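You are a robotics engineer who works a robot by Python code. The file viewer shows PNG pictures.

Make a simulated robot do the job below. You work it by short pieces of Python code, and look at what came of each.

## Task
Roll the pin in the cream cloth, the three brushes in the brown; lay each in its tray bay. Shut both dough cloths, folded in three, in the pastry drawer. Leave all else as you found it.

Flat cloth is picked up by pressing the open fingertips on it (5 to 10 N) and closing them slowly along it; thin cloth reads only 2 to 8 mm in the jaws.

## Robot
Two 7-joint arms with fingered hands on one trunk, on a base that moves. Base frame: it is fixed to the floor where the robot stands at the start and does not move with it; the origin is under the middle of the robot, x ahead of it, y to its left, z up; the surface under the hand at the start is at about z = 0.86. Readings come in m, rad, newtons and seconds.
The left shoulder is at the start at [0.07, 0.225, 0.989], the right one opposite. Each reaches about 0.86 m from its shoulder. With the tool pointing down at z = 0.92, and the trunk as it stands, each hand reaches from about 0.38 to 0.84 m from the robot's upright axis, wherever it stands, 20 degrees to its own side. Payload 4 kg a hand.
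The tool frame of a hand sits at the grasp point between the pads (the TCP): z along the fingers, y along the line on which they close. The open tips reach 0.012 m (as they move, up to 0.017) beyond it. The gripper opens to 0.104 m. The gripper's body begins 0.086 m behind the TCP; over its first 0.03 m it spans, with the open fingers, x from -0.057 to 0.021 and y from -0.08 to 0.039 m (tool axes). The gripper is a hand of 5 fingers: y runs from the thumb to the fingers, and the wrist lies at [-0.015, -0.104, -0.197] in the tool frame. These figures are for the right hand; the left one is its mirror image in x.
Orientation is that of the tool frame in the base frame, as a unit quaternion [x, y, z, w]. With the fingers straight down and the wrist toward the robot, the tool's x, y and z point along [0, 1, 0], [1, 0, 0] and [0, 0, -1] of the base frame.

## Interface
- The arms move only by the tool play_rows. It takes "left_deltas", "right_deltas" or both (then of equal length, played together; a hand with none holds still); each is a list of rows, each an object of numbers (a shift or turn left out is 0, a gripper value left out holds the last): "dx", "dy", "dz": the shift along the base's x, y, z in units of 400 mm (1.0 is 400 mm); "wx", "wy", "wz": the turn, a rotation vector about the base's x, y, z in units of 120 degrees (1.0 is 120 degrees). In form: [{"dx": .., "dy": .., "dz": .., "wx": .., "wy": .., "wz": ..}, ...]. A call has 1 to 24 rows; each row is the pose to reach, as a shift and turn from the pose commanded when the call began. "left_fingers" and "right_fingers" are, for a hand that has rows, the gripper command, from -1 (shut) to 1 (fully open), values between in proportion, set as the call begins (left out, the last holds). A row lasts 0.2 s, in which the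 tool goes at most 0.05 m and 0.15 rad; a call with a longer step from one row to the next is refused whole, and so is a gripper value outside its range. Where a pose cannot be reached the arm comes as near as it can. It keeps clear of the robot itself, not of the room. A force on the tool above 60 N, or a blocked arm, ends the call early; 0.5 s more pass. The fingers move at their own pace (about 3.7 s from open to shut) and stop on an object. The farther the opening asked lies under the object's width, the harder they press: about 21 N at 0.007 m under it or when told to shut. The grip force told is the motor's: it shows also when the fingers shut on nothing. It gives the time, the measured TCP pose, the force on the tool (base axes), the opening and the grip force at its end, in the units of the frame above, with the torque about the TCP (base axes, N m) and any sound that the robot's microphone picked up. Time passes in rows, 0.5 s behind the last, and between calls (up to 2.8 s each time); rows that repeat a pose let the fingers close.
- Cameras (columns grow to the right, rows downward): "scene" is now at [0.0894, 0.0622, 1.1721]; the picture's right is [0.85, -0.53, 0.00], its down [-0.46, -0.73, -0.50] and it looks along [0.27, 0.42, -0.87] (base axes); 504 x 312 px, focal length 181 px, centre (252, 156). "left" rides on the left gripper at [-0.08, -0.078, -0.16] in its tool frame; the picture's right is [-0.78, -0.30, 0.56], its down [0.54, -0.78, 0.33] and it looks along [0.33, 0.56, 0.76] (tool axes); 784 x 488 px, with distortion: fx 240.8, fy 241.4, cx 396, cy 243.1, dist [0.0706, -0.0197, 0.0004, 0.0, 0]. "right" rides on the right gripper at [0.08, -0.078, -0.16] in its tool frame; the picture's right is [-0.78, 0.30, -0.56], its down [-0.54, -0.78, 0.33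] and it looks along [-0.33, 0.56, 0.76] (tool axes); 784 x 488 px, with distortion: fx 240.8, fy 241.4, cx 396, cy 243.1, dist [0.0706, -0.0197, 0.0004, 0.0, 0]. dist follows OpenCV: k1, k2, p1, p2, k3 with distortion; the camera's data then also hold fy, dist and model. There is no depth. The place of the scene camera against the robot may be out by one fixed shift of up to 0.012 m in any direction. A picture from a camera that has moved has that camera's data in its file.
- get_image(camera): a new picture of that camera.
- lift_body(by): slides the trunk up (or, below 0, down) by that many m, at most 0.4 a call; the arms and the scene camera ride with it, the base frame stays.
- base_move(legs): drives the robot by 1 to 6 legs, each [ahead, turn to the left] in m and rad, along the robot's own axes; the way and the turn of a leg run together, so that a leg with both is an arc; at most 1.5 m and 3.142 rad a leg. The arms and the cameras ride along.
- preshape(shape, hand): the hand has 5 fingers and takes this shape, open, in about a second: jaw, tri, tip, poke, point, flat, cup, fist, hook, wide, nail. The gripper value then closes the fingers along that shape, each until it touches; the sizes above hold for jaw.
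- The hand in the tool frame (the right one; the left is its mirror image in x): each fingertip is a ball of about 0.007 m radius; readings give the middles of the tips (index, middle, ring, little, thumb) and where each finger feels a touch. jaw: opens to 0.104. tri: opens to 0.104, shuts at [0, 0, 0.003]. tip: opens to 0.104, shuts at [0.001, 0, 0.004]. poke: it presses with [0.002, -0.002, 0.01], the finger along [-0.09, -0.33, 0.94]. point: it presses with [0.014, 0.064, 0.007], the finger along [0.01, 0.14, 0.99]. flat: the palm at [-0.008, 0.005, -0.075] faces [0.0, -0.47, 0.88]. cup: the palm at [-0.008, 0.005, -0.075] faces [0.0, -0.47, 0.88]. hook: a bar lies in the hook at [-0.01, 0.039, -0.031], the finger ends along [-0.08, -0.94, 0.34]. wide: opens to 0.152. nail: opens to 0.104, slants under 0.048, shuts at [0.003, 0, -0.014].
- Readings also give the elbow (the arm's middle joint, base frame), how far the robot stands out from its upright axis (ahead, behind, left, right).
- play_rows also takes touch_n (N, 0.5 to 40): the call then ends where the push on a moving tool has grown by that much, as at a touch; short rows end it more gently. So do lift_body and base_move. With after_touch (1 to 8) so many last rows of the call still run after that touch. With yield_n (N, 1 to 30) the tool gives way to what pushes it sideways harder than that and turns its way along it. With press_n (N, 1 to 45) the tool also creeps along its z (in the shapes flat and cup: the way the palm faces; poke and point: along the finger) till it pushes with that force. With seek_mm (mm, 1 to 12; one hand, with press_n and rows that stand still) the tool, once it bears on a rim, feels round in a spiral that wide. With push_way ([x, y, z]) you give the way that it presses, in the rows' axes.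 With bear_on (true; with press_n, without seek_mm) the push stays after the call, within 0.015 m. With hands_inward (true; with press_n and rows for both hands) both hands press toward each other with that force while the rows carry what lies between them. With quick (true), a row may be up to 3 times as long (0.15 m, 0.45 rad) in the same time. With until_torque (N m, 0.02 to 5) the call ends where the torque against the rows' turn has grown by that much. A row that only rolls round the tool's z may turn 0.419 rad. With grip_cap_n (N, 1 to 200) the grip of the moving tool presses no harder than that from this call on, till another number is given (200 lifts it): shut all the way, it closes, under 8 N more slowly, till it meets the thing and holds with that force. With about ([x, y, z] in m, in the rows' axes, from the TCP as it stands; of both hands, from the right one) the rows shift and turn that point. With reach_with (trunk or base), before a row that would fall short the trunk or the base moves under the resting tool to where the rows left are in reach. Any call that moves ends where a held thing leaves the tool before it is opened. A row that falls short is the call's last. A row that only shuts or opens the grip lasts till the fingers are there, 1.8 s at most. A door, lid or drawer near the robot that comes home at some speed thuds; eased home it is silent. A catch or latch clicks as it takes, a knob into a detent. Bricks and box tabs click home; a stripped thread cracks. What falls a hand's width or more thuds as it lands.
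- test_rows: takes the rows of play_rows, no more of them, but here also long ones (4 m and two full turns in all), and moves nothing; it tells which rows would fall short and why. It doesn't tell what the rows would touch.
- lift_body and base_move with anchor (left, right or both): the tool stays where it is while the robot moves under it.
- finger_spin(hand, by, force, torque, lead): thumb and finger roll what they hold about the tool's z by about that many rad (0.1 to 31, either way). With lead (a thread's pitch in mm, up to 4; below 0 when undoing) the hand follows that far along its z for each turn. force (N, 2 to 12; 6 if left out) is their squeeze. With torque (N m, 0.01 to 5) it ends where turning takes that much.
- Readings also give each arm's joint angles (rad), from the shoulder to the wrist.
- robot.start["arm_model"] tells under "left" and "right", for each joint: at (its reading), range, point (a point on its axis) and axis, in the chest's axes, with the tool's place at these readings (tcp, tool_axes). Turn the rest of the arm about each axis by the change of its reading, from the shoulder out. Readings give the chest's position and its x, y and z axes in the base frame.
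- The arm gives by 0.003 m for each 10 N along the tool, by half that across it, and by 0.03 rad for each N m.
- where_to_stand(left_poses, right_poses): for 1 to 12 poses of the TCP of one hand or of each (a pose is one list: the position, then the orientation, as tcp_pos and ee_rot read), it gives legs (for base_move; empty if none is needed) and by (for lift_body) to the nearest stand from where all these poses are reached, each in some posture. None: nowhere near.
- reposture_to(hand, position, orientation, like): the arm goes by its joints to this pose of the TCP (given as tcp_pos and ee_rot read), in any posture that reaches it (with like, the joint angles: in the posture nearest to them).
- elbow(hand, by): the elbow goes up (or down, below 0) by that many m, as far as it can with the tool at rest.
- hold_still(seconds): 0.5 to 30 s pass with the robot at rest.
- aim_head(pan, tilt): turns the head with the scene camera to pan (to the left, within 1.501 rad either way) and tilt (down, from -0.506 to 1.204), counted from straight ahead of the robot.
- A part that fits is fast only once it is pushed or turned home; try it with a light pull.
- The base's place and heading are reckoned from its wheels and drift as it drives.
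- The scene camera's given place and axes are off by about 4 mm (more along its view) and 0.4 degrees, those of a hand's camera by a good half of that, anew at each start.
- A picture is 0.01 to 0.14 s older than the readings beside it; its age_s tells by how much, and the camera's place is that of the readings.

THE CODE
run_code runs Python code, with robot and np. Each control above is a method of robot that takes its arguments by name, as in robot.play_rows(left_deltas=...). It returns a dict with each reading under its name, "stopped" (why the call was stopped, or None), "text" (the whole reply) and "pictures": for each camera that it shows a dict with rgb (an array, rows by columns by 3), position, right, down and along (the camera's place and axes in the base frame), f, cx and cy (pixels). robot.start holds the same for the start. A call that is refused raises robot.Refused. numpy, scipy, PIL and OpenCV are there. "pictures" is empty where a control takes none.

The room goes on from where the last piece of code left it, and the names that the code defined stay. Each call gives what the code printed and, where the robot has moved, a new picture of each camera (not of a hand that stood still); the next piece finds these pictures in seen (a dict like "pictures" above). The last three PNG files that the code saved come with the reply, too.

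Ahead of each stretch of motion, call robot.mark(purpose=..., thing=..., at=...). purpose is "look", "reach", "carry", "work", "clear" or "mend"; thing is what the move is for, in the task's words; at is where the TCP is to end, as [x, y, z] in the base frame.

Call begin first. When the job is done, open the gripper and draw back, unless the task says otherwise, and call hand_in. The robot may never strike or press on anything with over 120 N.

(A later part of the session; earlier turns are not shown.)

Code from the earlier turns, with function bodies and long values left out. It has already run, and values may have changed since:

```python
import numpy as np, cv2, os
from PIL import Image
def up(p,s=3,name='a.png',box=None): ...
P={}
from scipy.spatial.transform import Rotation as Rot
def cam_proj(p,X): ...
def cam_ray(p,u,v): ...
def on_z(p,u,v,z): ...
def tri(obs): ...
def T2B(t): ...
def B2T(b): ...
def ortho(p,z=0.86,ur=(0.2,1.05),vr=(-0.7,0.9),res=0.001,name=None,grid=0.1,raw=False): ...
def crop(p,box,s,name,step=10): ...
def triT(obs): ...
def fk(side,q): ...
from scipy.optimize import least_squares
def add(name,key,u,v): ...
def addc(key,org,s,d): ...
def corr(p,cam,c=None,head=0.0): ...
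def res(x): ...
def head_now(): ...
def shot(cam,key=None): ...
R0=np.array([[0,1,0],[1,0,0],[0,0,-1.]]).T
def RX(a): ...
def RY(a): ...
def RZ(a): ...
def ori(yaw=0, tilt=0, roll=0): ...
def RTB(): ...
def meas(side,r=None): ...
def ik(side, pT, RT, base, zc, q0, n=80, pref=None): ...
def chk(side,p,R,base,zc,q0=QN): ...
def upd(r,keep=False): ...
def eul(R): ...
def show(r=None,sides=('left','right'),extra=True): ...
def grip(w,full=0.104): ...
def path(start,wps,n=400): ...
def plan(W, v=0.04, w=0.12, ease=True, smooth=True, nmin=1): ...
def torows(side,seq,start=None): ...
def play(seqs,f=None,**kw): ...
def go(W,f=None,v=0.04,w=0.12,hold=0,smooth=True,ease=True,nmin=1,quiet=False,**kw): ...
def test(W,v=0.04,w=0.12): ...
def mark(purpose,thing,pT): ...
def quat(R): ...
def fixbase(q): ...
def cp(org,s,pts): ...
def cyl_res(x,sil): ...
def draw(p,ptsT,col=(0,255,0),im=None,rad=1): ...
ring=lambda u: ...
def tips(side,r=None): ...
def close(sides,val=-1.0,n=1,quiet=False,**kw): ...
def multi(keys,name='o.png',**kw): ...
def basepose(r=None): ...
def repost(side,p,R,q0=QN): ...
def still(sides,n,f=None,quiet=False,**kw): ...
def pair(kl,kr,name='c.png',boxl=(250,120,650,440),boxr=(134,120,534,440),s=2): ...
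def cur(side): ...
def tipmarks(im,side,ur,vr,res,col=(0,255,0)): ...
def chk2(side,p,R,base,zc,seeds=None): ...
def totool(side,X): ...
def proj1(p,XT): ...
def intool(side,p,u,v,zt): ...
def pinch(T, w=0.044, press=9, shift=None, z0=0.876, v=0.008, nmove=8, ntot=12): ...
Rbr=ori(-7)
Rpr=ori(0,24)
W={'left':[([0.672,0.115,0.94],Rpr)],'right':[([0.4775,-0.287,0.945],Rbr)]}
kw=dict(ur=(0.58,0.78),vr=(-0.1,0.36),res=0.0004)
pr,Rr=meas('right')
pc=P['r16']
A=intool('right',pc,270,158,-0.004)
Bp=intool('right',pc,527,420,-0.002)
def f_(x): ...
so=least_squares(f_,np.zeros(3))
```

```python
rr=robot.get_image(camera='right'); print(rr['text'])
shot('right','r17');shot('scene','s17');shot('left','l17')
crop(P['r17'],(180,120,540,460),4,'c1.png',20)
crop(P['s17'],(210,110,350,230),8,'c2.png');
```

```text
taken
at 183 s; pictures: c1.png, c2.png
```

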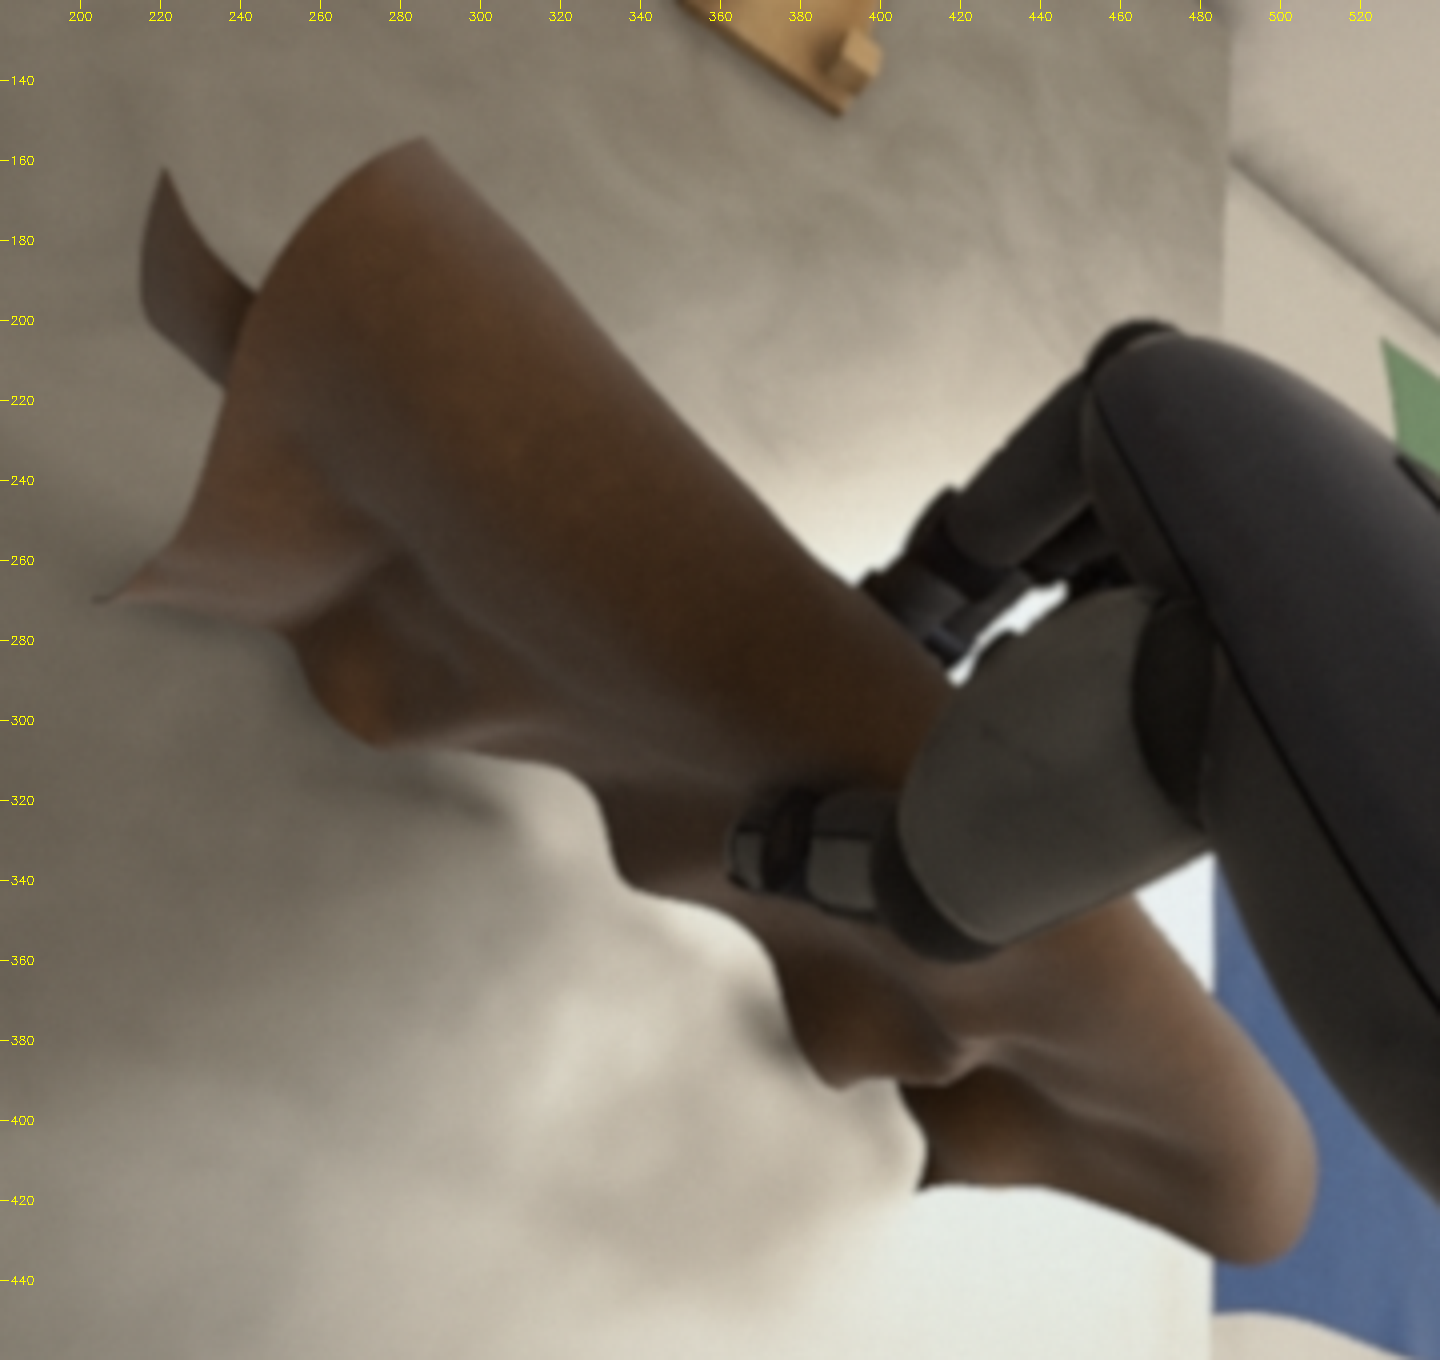

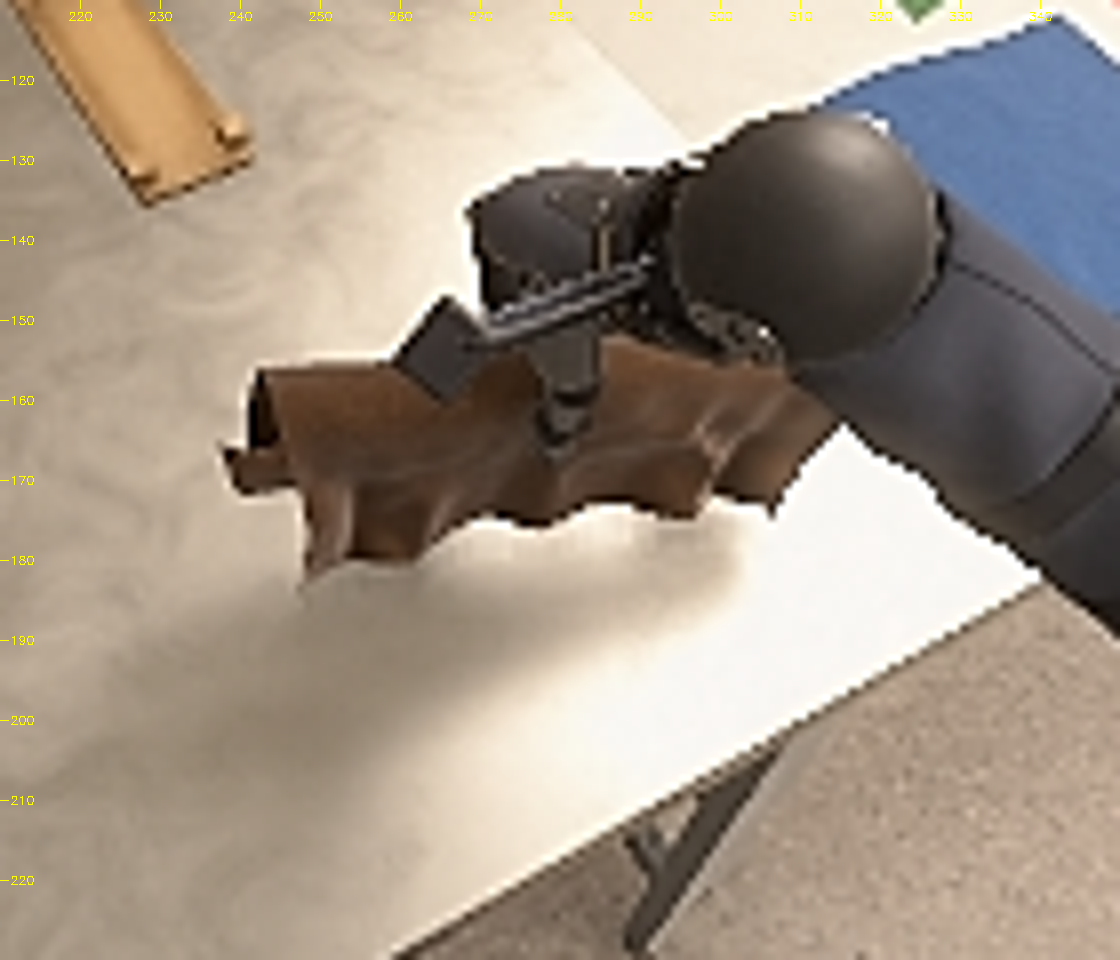

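```python
for a,b_ in [((221,161.5),(237.4,165.3)),((204,269),(248,183)),((409,418),(306.6,174.8)),((286,154),(242.3,156)),((274,306),(261,180)),((390,392),(296,175))]:
    X,e=triT([(P['r17'],*a),(P['s17'],*b_)]); print(X,e,totool('right',X))
kw=dict(ur=(0.36,0.6),vr=(-0.48,-0.12),res=0.0004)
Image.fromarray(np.hstack([tipmarks(ortho(P['r17'],z=0.942,grid=0.02,**kw),'right',**kw),ortho(P['s17'],z=0.942,grid=0.02,**kw)])).save('o.png')
for base in [(0.167,0,0.31),(0.14,0,0.31),(0.167,0,0.45)]:
    print(base)
    for p,R in [([0.955,0.14,0.93],RY(-45)@ori(15)),([0.92,0.14,0.882],RY(-15)@ori(15)),([0.92,0.14,0.95],RY(-15)@ori(15))]:
        sc,q,ep,er,el,m=chk2('right',p,R,base,1.268); print('  ',q.round(2),'ep %.3f er %.2f m %.2f'%(ep,er,m),el.round(2))
```

```text
[ 0.5006 -0.1552  0.9636] [0.8 0.1] [ 0.1336  0.0069 -0.02  ]
[ 0.4565 -0.1677  0.9051] [1.2 0.2] [ 0.1155 -0.0348  0.0388]
[ 0.397  -0.3803  0.8655] [2.  0.5] [-0.1029 -0.0676  0.0776]
[ 0.5145 -0.1808  0.9802] [1.  0.2] [ 0.11    0.0237 -0.0368]
[ 0.4508 -0.2165  0.8899] [0.2 0. ] [ 0.0663 -0.0344  0.0538]
[ 0.4129 -0.343   0.8763] [0.9 0.2] [-0.0639 -0.0565  0.0669]
(0.167, 0, 0.31)
   [ 0.83  0.11 -0.94  0.89 -0.78 -0.74  1.4 ] ep 0.000 er 0.00 m 0.51 [ 0.55 -0.13  1.06]
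   [ 0.95  0.12 -0.98  0.86  0.08 -0.86  0.9 ] ep 0.000 er 0.00 m 0.52 [ 0.57 -0.13  1.08]
   [ 1.02  0.18 -0.99  1.03  0.18 -1.03  0.86] ep 0.000 er 0.00 m 0.59 [ 0.59 -0.15  1.11]
(0.14, 0, 0.31)
   [ 0.91  0.05 -0.94  0.69 -0.83 -0.65  1.5 ] ep 0.000 er 0.00 m 0.45 [ 0.53 -0.11  1.07]
   [ 1.02  0.06 -0.97  0.65  0.12 -0.75  0.85] ep 0.000 er 0.00 m 0.46 [ 0.55 -0.11  1.1 ]
   [ 1.07  0.13 -0.98  0.86  0.22 -0.93  0.81] ep 0.000 er 0.00 m 0.54 [ 0.56 -0.13  1.12]
(0.167, 0, 0.45)
   [ 0.72  0.29 -0.82  1.1  -0.74 -0.81  1.33] ep 0.000 er 0.00 m 0.69 [ 0.56 -0.15  1.04]
   [ 0.84  0.33 -0.88  1.09  0.06 -0.96  0.93] ep 0.000 er 0.00 m 0.73 [ 0.59 -0.15  1.07]
   [ 0.92  0.39 -0.88  1.24  0.16 -1.11  0.88] ep 0.000 er 0.00 m 0.79 [ 0.61 -0.16  1.09]
at 183 s; pictures: o.png
```

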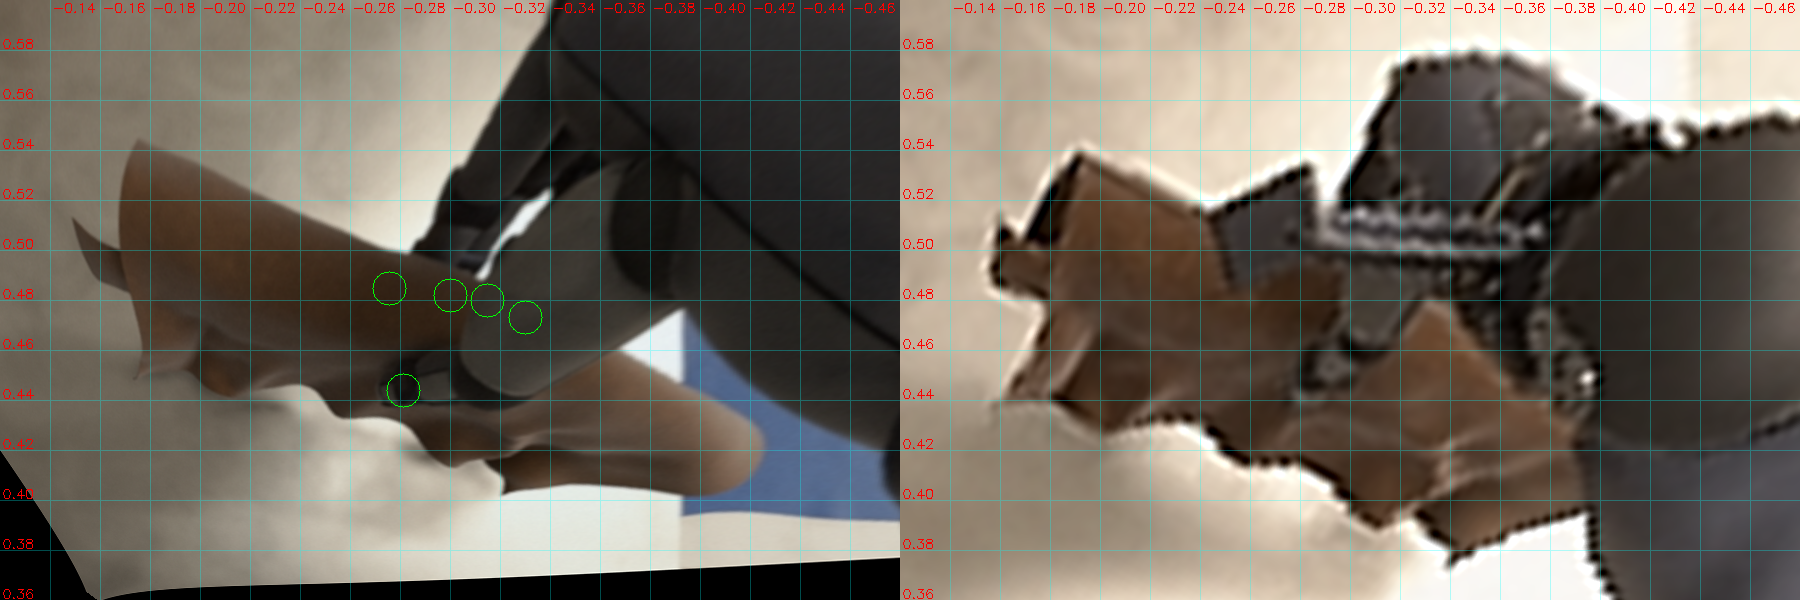

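```python
ax=np.array([0.218,0.033,-0.039]); ax/=np.linalg.norm(ax)
def align(a,b):
    c=np.cross(a,b); return Rot.from_rotvec(c/np.linalg.norm(c)*np.arcsin(np.linalg.norm(c))).as_matrix()
Rlev=align(R0@ax,np.array([0,1.,0]))@R0; print(eul(Rlev))
mark('carry','the brush roll to its tray bay',[0.93,0.145,0.985])
W={'right':[([0.50,-0.275,1.0],RZ(-25)@Rlev)],'left':[([0.60,0.09,1.01],ori(-50,10))]}
test(W)
r=go(W,f={'left':grip(0.07)},v=0.025)
upd(robot.base_move(legs=[[0.075,0.65]]))
upd(robot.aim_head(pan=-0.1,tilt=0.8)); show()
shot('right','r18');shot('scene','s18');shot('left','l18')
ortho(P['s18'],name='o.png',ur=(0.25,1.05),vr=(-0.5,0.75),res=0.0008,z=0.89);
```

```text
[  8.476   -0.7453 -10.0318]
TEST 9 every row is in reach
left fingertips at the last pose, as now bent (base frame): [[0.541, 0.271, 1.007], [0.547, 0.287, 1.007], [0.555, 0.301, 1.01], [0.59, 0.298, 1.028], [0.535, 0.281, 1.007]]
right fingertips at the last pose, as now bent (base frame): [[0.569, -0.097, 0.995], [0.568, -0.11, 0.995], [0.565, -0.125, 1.005], [0.565, -0.138, 1.019], [0.528, -0.097, 0.995]]
t 185.2 stopped None base [ 0.079 -0.001] -0.342 zc 1.2685
  right [ 0.5    -0.2744  0.9999] ytr [-16.6  -0.7 -10. ] F [-0.  -1.4 -0.9] w 0.0016 g 13.7 el [ 0.22 -0.41  1.03] q [ 0.65  0.39 -0.78  2.14  0.21 -1.93  0.73]
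  left [0.6    0.09   1.0104] ytr [-49.9  10.1   0.2] F [-0.  -1.4 -0.5] w 0.071 g 0.1 el [0.38 0.48 1.25] q [ 1.08  1.45 -1.36  2.26  0.98 -0.62  0.5 ]
   > right_touch: [[0.0019, 0.0012, 0.0053], [-0.0105, -0.0013, 0.0075], -, -, [0.0021, -0.0268, 0.0054]]
   > left joints allow a turn about the tool's z of: [3.491, -2.269]
   > right joints allow a turn about the tool's z of: [0.175, -4.189]
t 193.4 stopped None base [ 0.158 -0.003] 0.299 zc 1.2685
  left [0.5153 0.3833 1.0101] ytr [-12.7  10.1   0.1] F [ 0.9  0.3 -1.8] w 0.071 g 0.0 el [0.11 0.56 1.25] q [ 1.08  1.45 -1.36  2.26  0.98 -0.62  0.5 ]
  right [0.6552 0.0314 1.0001] ytr [ 20.5  -0.7 -10.1] F [-0.8 -0.8 -0.1] w 0.0016 g 13.6 el [ 0.51 -0.24  1.03] q [ 0.65  0.39 -0.78  2.14  0.21 -1.93  0.73]
   > right_touch: [[0.0022, 0.0016, 0.005], [-0.0095, 0.0005, 0.0064], -, -, [0.0022, -0.0269, 0.0031]]
at 193 s; pictures: scene, right, left, o.png
```

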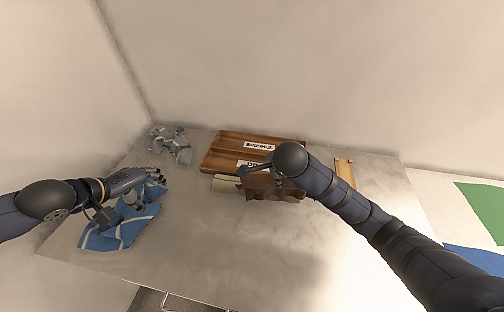

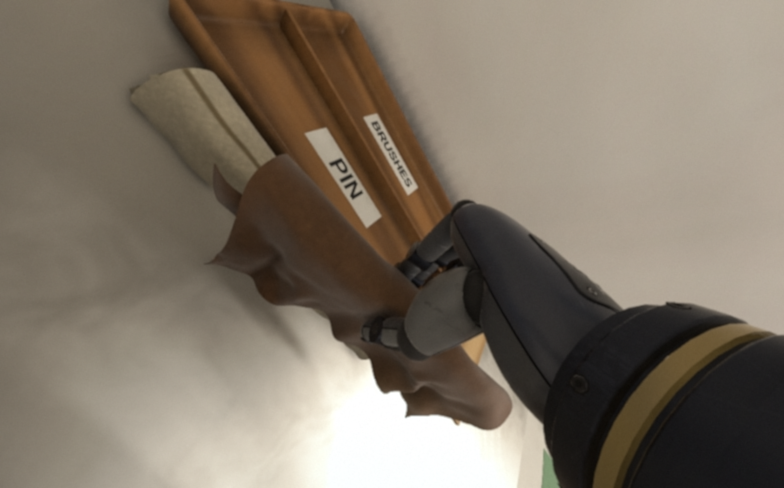

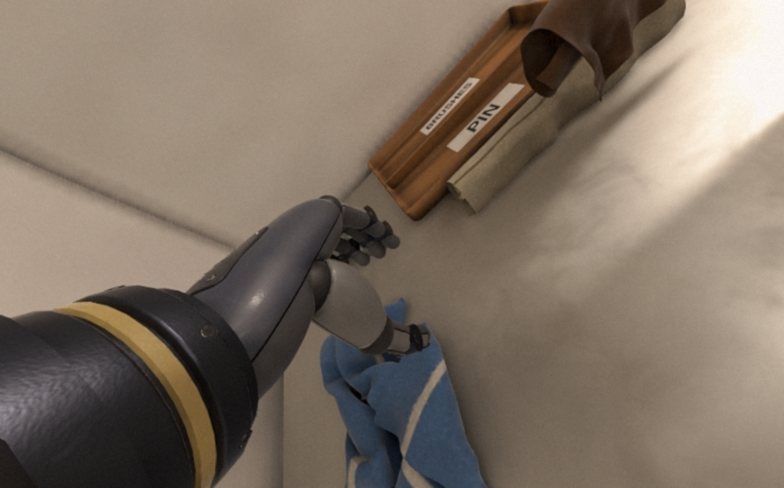

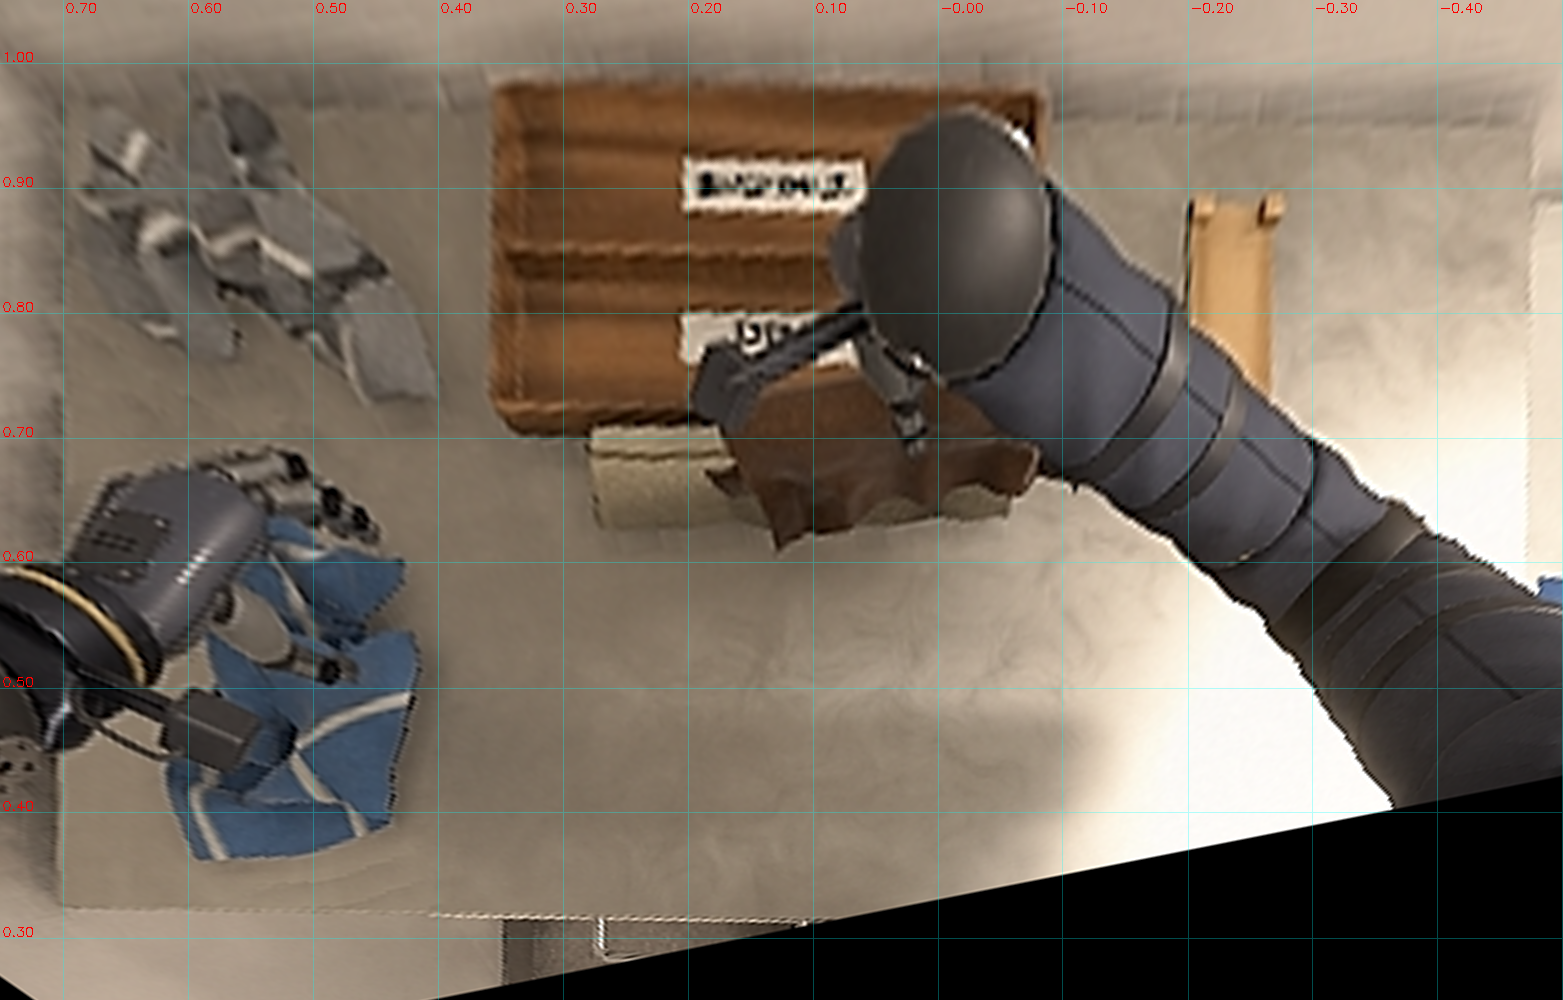

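```python
crop(P['l18'],(490,0,660,120),8,'c0.png',20)
R45=RY(-45)@Rlev
W={'right':[([0.80,0.11,0.995],RY(-25)@Rlev),([0.935,0.145,0.965],R45)]}
test(W)
r=go(W,v=0.025,w=0.09)
shot('right','r18');shot('scene','s18');shot('left','l18')
crop(P['l18'],(360,20,560,220),6,'c1.png',20)
crop(P['r18'],(130,60,570,480),3,'c2.png',20);
```

```text
TEST 9 every row is in reach
right fingertips at the last pose, as now bent (base frame): [[0.845, 0.445, 0.966], [0.849, 0.432, 0.966], [0.847, 0.415, 0.973], [0.842, 0.4, 0.984], [0.819, 0.431, 0.937]]
t 196.8 stopped None base [ 0.158 -0.003] 0.299 zc 1.2686
  right [0.9349 0.1455 0.9644] ytr [ 11.6  43.6 -18.1] F [-0.9 -2.2 -1. ] w 0.0016 g 14.1 el [ 0.55 -0.1   1.08] q [ 0.94  0.01 -1.08  0.83 -0.67 -1.05  1.4 ]
   > right_touch: [[0.0027, 0.0021, 0.005], [-0.0096, -0.0011, 0.007], -, -, [0.0018, -0.0271, 0.0029]]
   > right joints allow a turn about the tool's z of: [0.524, -2.094]
at 197 s; pictures: scene, right, c0.png, c1.png, c2.png
```

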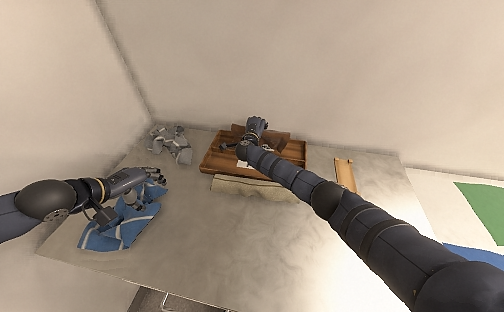

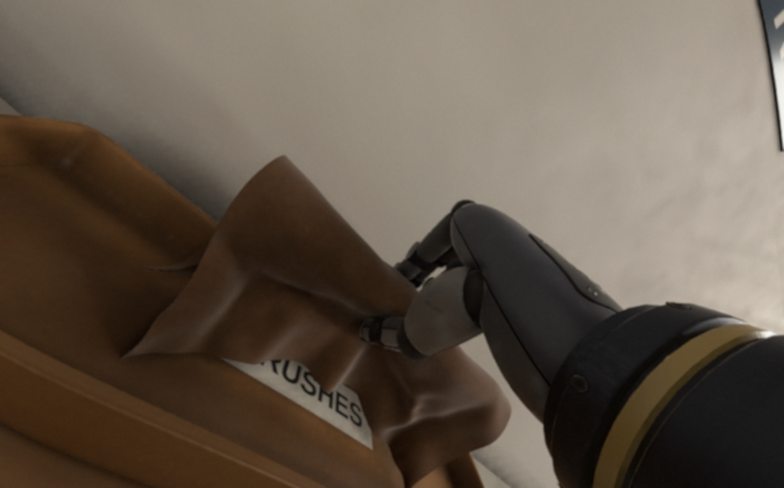

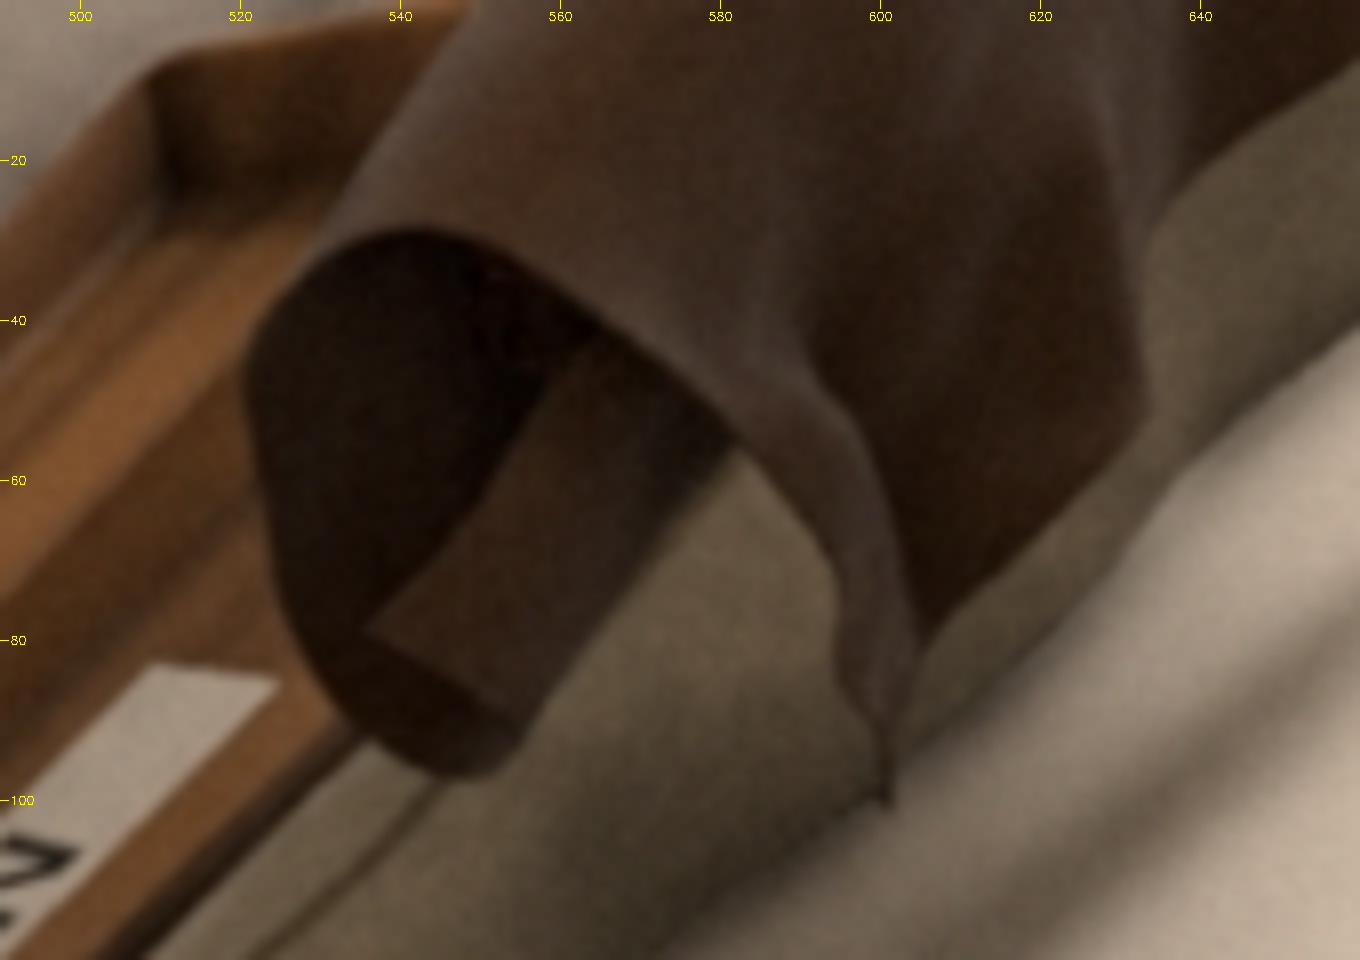

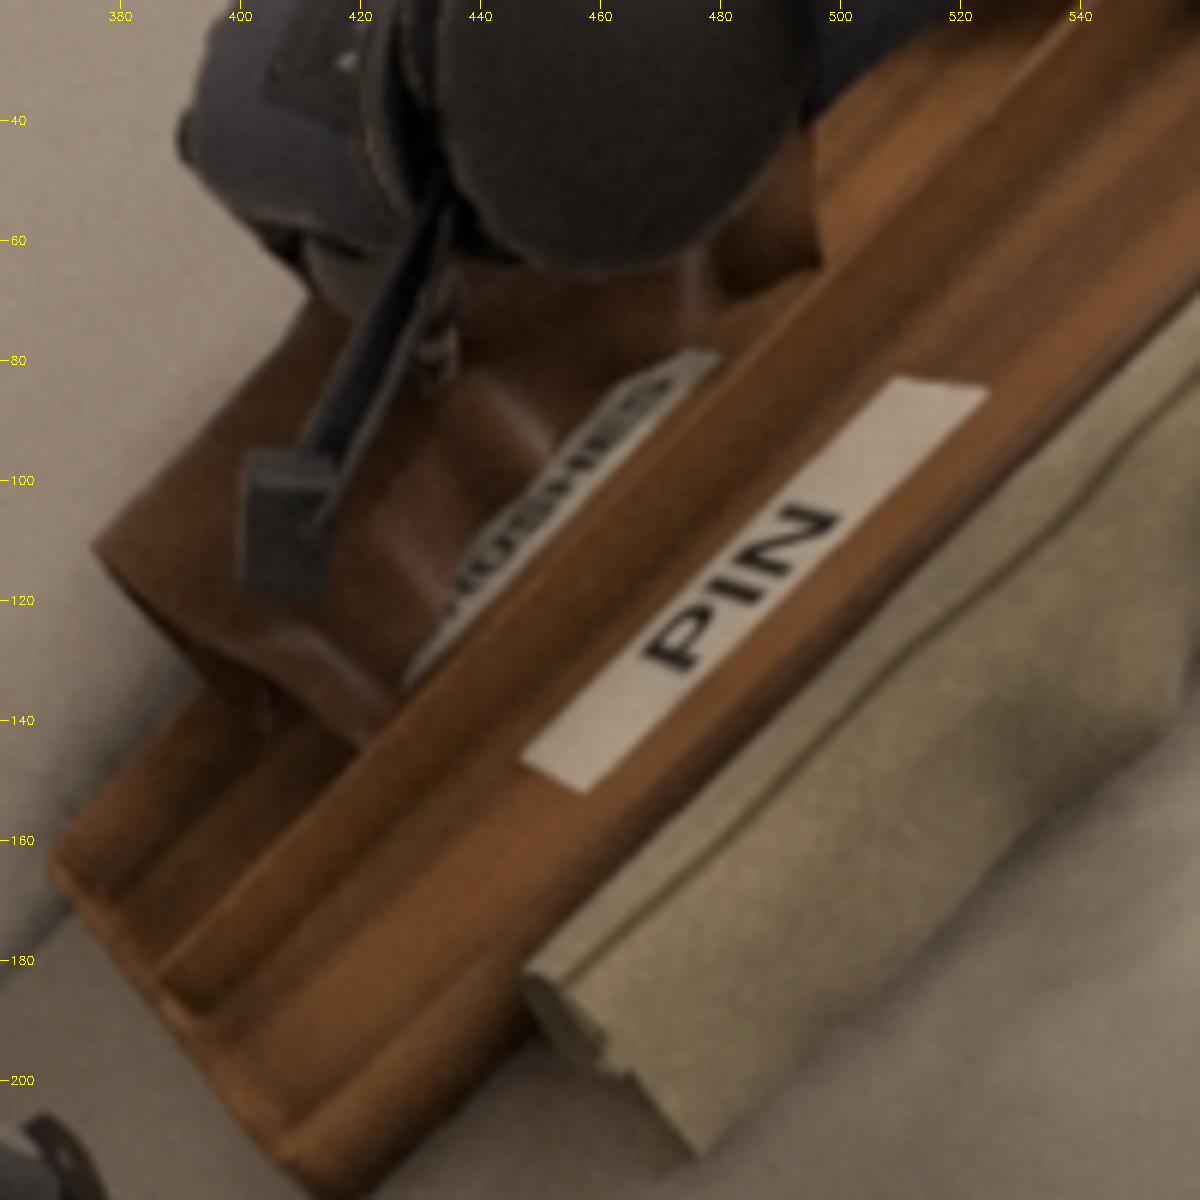

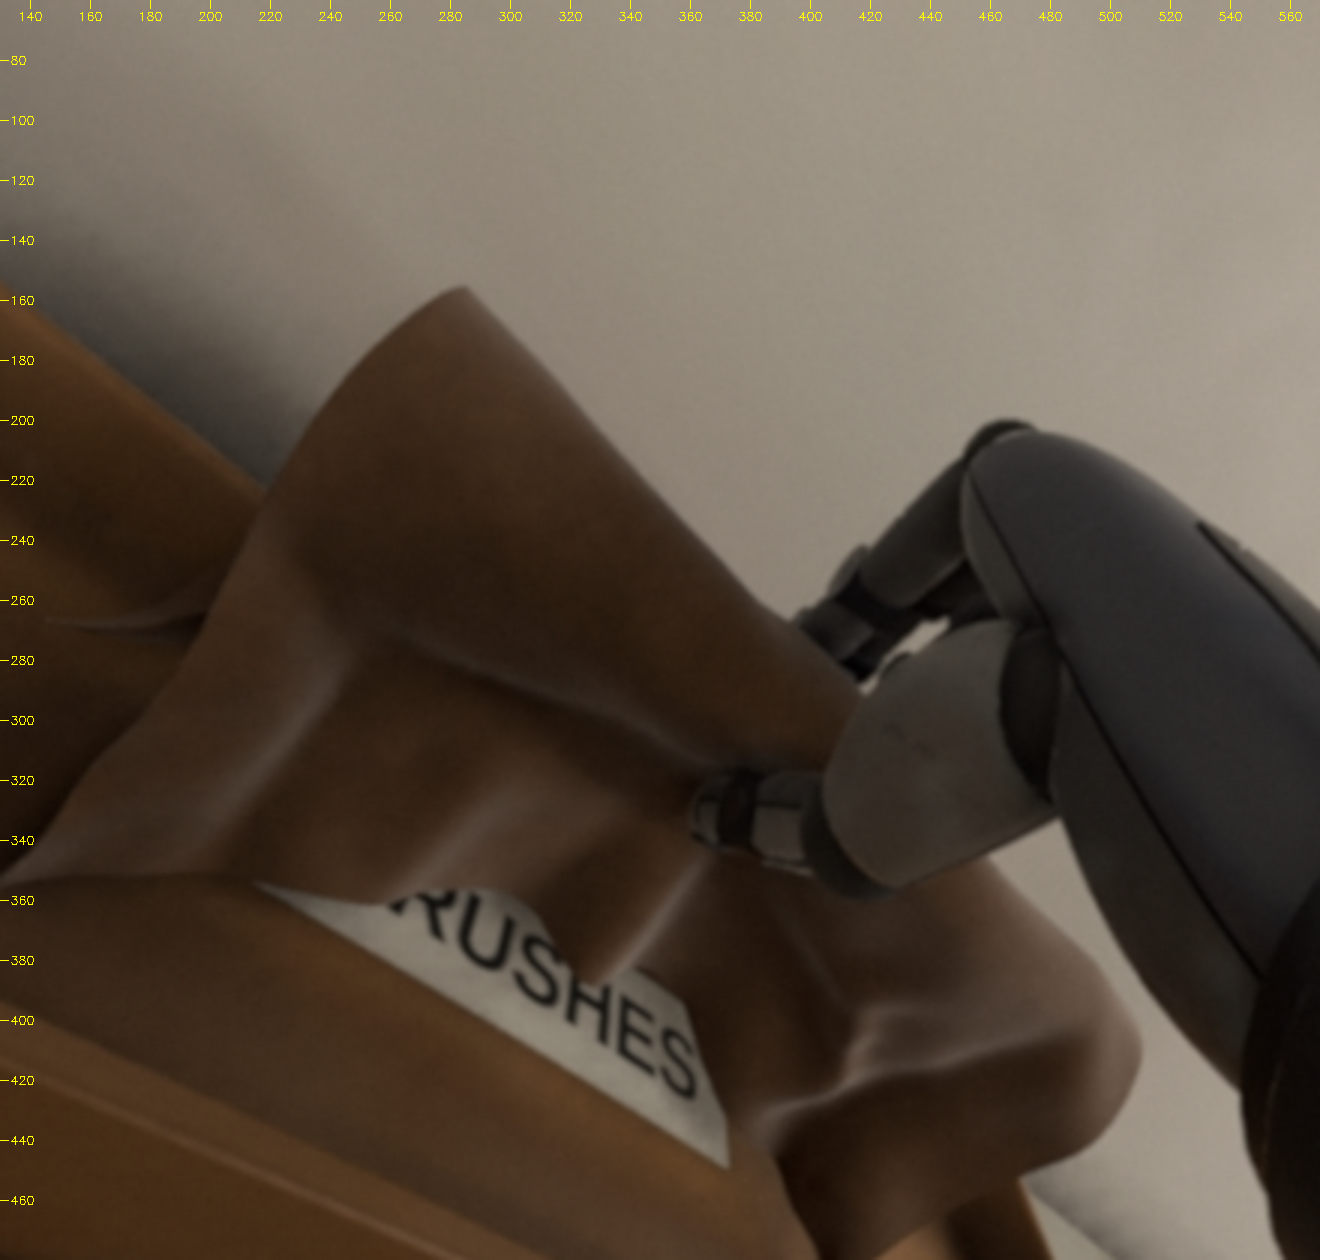

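```python
for a,b_ in [((121,357),(421,146)),((408,490),(497,64.5)),((285,155),(375.5,111)),((330,390),(457,99)),((145,267),(405,143))]:
    X,e=triT([(P['r18'],*a),(P['l18'],*b_)]); print(X,e,totool('right',X))
print('label',triT([(P['r18'],372.5,449),(P['l18'],480,79)]))
print('divider',[B2T(on_z(P['r18'],u,v,0.888)).round(4) for u,v in [(0,345),(150,423),(280,478)]])
print('far rim',[B2T(on_z(P['r18'],u,v,0.89)).round(4) for u,v in [(100,132),(160,179),(215,218),(478,478)]])
```

```text
[0.8764 0.2398 0.8784] [0.4 0.1] [ 0.1101 -0.0871  0.0016]
[0.8881 0.0313 0.8735] [0.6 0.2] [-0.0917 -0.1125  0.0493]
[0.9285 0.2622 0.9786] [0.1 0. ] [ 0.1104  0.0222 -0.0345]
[0.9485 0.1023 0.8541] [1.6 0.7] [-0.017  -0.0727  0.093 ]
[0.8945 0.2604 0.902 ] [2.6 0.5] [ 0.1252 -0.055  -0.0054]
label (array([0.91  , 0.0602, 0.8661]), array([0.5, 0.2]))
divider [array([0.8545, 0.2653, 0.888 ]), array([0.8522, 0.2168, 0.888 ]), array([0.8522, 0.158 , 0.888 ])]
far rim [array([0.9916, 0.3515, 0.89  ]), array([0.9915, 0.312 , 0.89  ]), array([0.9961, 0.2715, 0.89  ]), array([ 0.9218, -0.0843,  0.89  ])]
at 197 s; pictures: none, as the robot has not moved
```

```python
pth=[(0.965,0.966,45),(0.965,0.950,45),(0.942,0.945,42),(0.915,0.928,35),(0.905,0.906,22)]
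W={'right':[([u,0.14,z],RY(-t)@Rlev) for u,z,t in pth]}
test(W)
r=go(W,v=0.008,w=0.05)
shot('right','r18');shot('scene','s18');shot('left','l18')
crop(P['l18'],(360,20,560,220),6,'c1.png',20)
crop(P['r18'],(130,60,570,480),3,'c2.png',20);
```

```text
TEST 6 every row is in reach
right fingertips at the last pose, as now bent (base frame): [[0.818, 0.43, 0.904], [0.822, 0.417, 0.904], [0.823, 0.401, 0.913], [0.823, 0.388, 0.927], [0.784, 0.414, 0.889]]
t 201.7 stopped None base [ 0.158 -0.003] 0.299 zc 1.2681
  right [0.9054 0.1396 0.9065] ytr [  9.   20.9 -13.4] F [-1.9 -1.2 -0.7] w 0.0016 g 13.7 el [ 0.56 -0.11  1.09] q [ 0.99  0.04 -1.1   0.84 -0.15 -1.09  1.13]
   > right_touch: [[0.0018, 0.0024, 0.005], [-0.0098, -0.0016, 0.0068], -, -, [0.0023, -0.0276, 0.003]]
   > right joints allow a turn about the tool's z of: [0.524, -1.396]
at 202 s; pictures: scene, right, c1.png, c2.png
```

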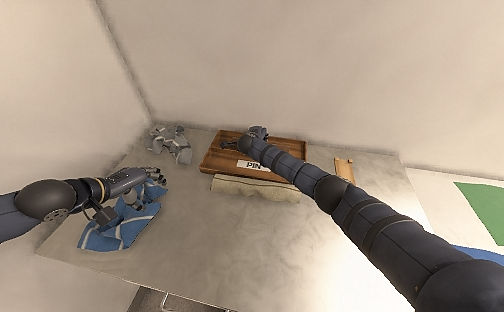

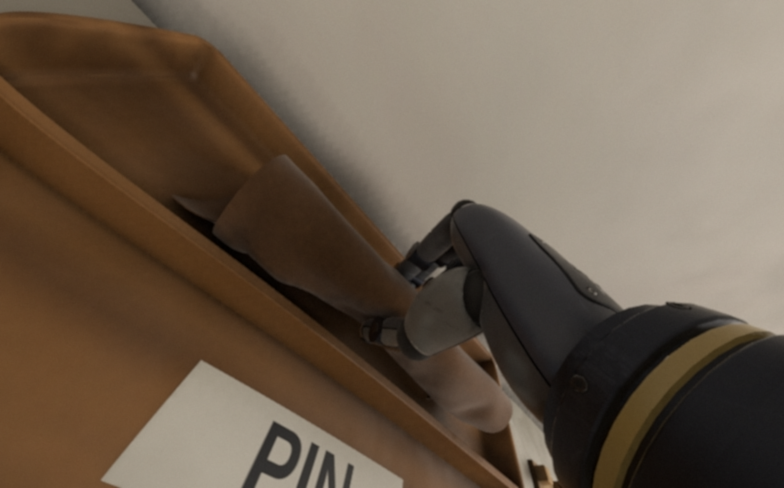

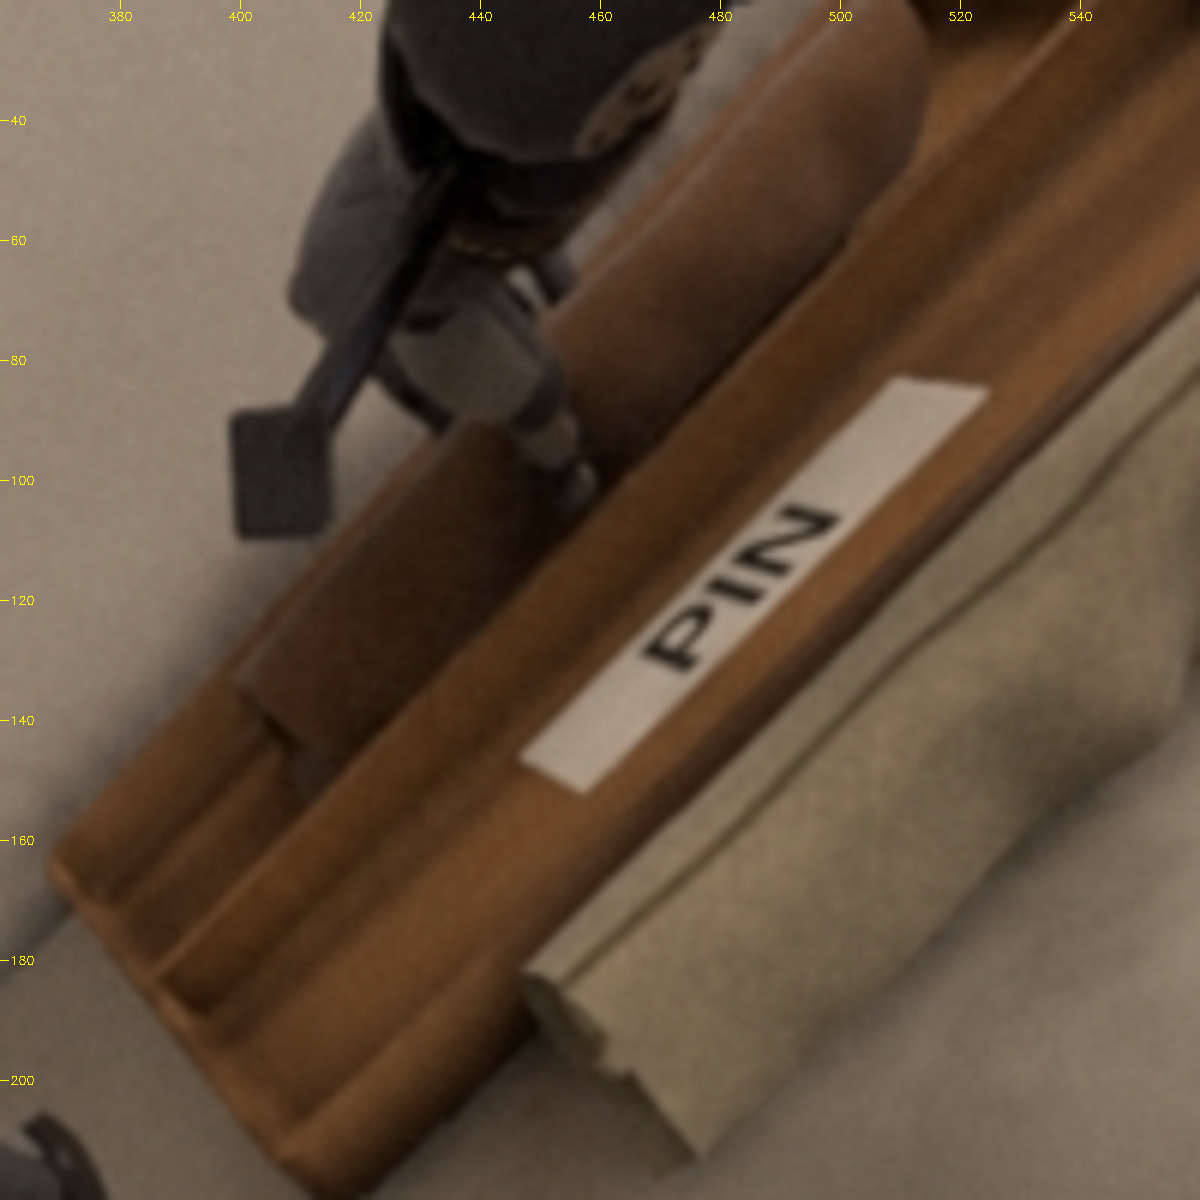

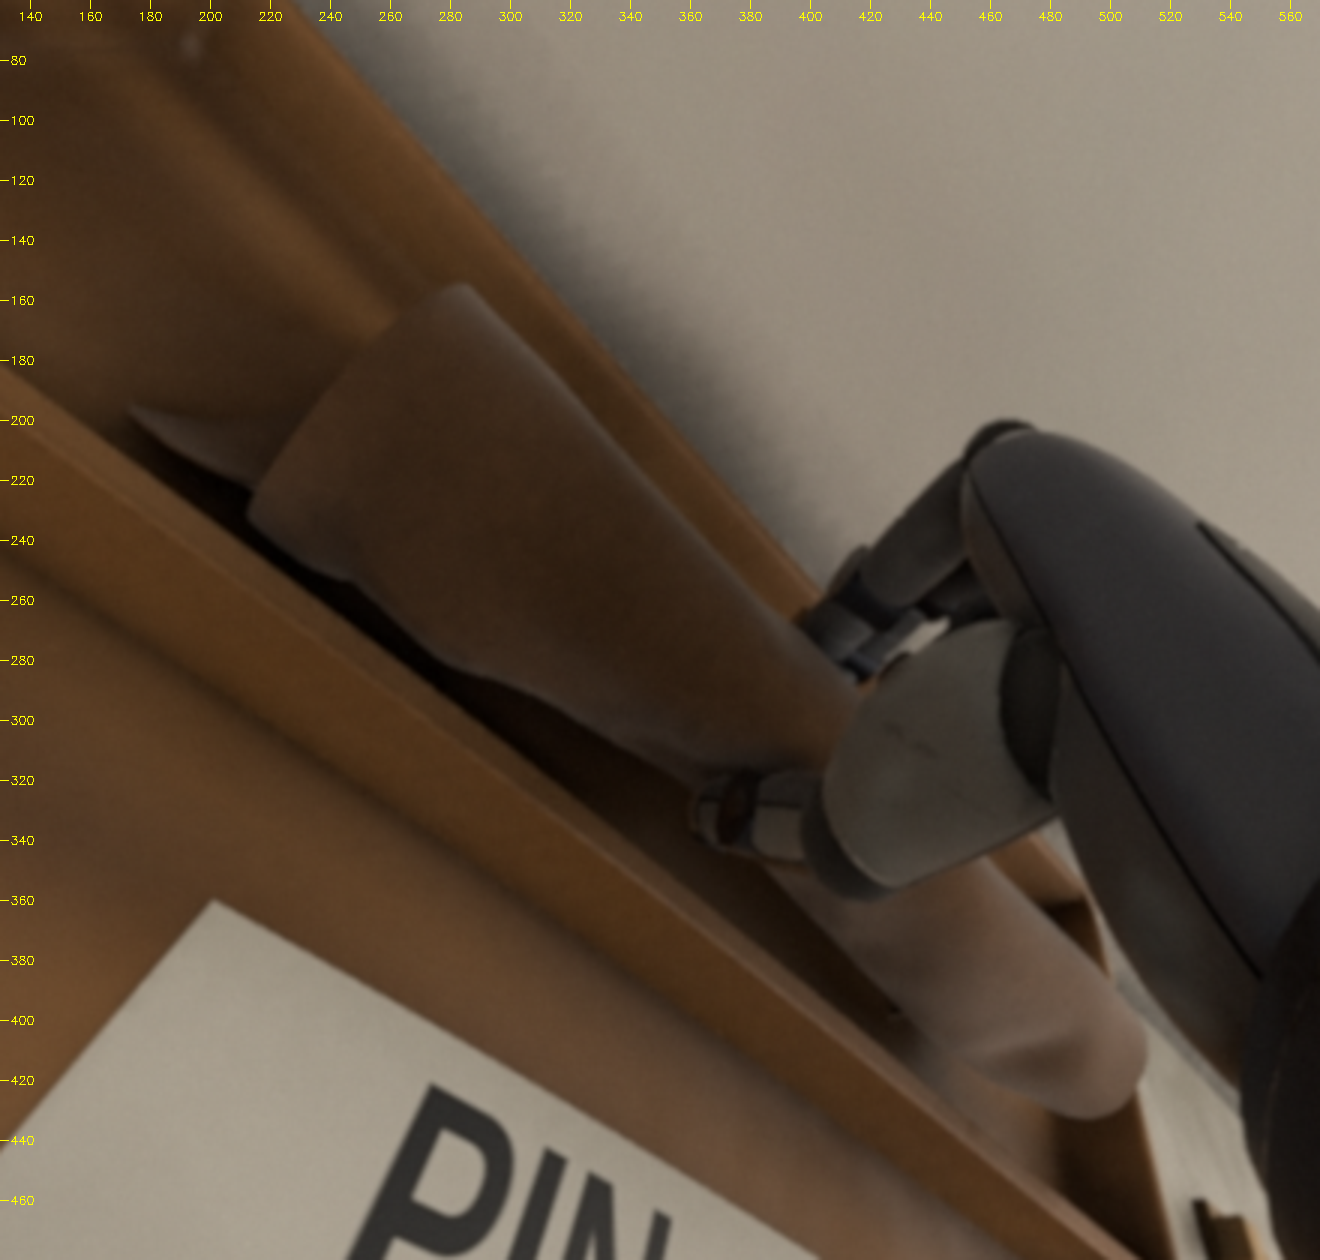

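```python
R12=RY(-12)@Rlev
r=go({'right':[([0.919,0.14,0.890],R12)]},v=0.005,w=0.05,touch_n=6)
print(tips('right'))
mark('clear','the brush roll in its bay',[0.88,0.12,0.96])
r=close(('right',),grip(0.064),grip_cap_n=200)
print(tips('right'))
r=go({'right':[([0.917,0.14,0.925],R12),([0.87,0.11,0.965],RY(-10)@Rlev)]},v=0.015)
shot('right','r19');shot('scene','s19');shot('left','l19')
crop(P['l19'],(360,20,560,220),6,'c1.png',20)
kw=dict(ur=(0.82,1.02),vr=(-0.1,0.38),res=0.0004)
Image.fromarray(np.vstack([ortho(P['r19'],z=0.885,grid=0.02,**kw),ortho(P['s19'],z=0.885,grid=0.02,**kw)])).save('o2.png')
```

```text
t 203.5 stopped None base [ 0.158 -0.003] 0.299 zc 1.2687
  right [0.9181 0.1406 0.8911] ytr [  8.9  11.1 -11.7] F [-1.3 -1.3  2.1] w 0.0016 g 14.1 el [ 0.56 -0.07  1.13] q [ 1.1  -0.06 -1.1   0.54  0.1  -0.96  0.97]
   > right_touch: [[0.0018, 0.0025, 0.0049], [-0.01, -0.0017, 0.0064], -, -, [0.0019, -0.0267, 0.0027]]
   > right joints allow a turn about the tool's z of: [0.175, -0.873]
[[0.9259 0.1417 0.8872]
 [0.9254 0.1296 0.8879]
 [0.9234 0.1143 0.8971]
 [0.9211 0.1006 0.9119]
 [0.8855 0.1383 0.8803]]
t 205.0 stopped None base [ 0.158 -0.003] 0.299 zc 1.2687
  right [0.9182 0.1397 0.89  ] ytr [  8.9  11.1 -11.9] F [-1.2 -1.1  1.5] w 0.0628 g 0.0 el [ 0.56 -0.07  1.13] q [ 1.1  -0.06 -1.1   0.54  0.1  -0.96  0.97]
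   > left_mean force: [2.0, 1.06, -0.02]
   > right_mean force: [-0.63, -1.37, 1.64]
   > right joints allow a turn about the tool's z of: [0.175, -0.873]
[[0.9566 0.1506 0.8923]
 [0.9583 0.1346 0.8959]
 [0.9591 0.1187 0.9028]
 [0.9599 0.1072 0.9178]
 [0.8805 0.1334 0.8799]]
t 207.1 stopped None base [ 0.158 -0.003] 0.299 zc 1.268
  right [0.8705 0.11   0.9651] ytr [  8.5   9.6 -11.7] F [0.  0.1 1.3] w 0.0628 g 0.2 el [ 0.58 -0.16  1.12] q [ 1.09  0.21 -1.13  1.17  0.22 -1.36  0.98]
   > right joints allow a turn about the tool's z of: [1.047, -1.571]
at 207 s; pictures: scene, right, c1.png, o2.png
```

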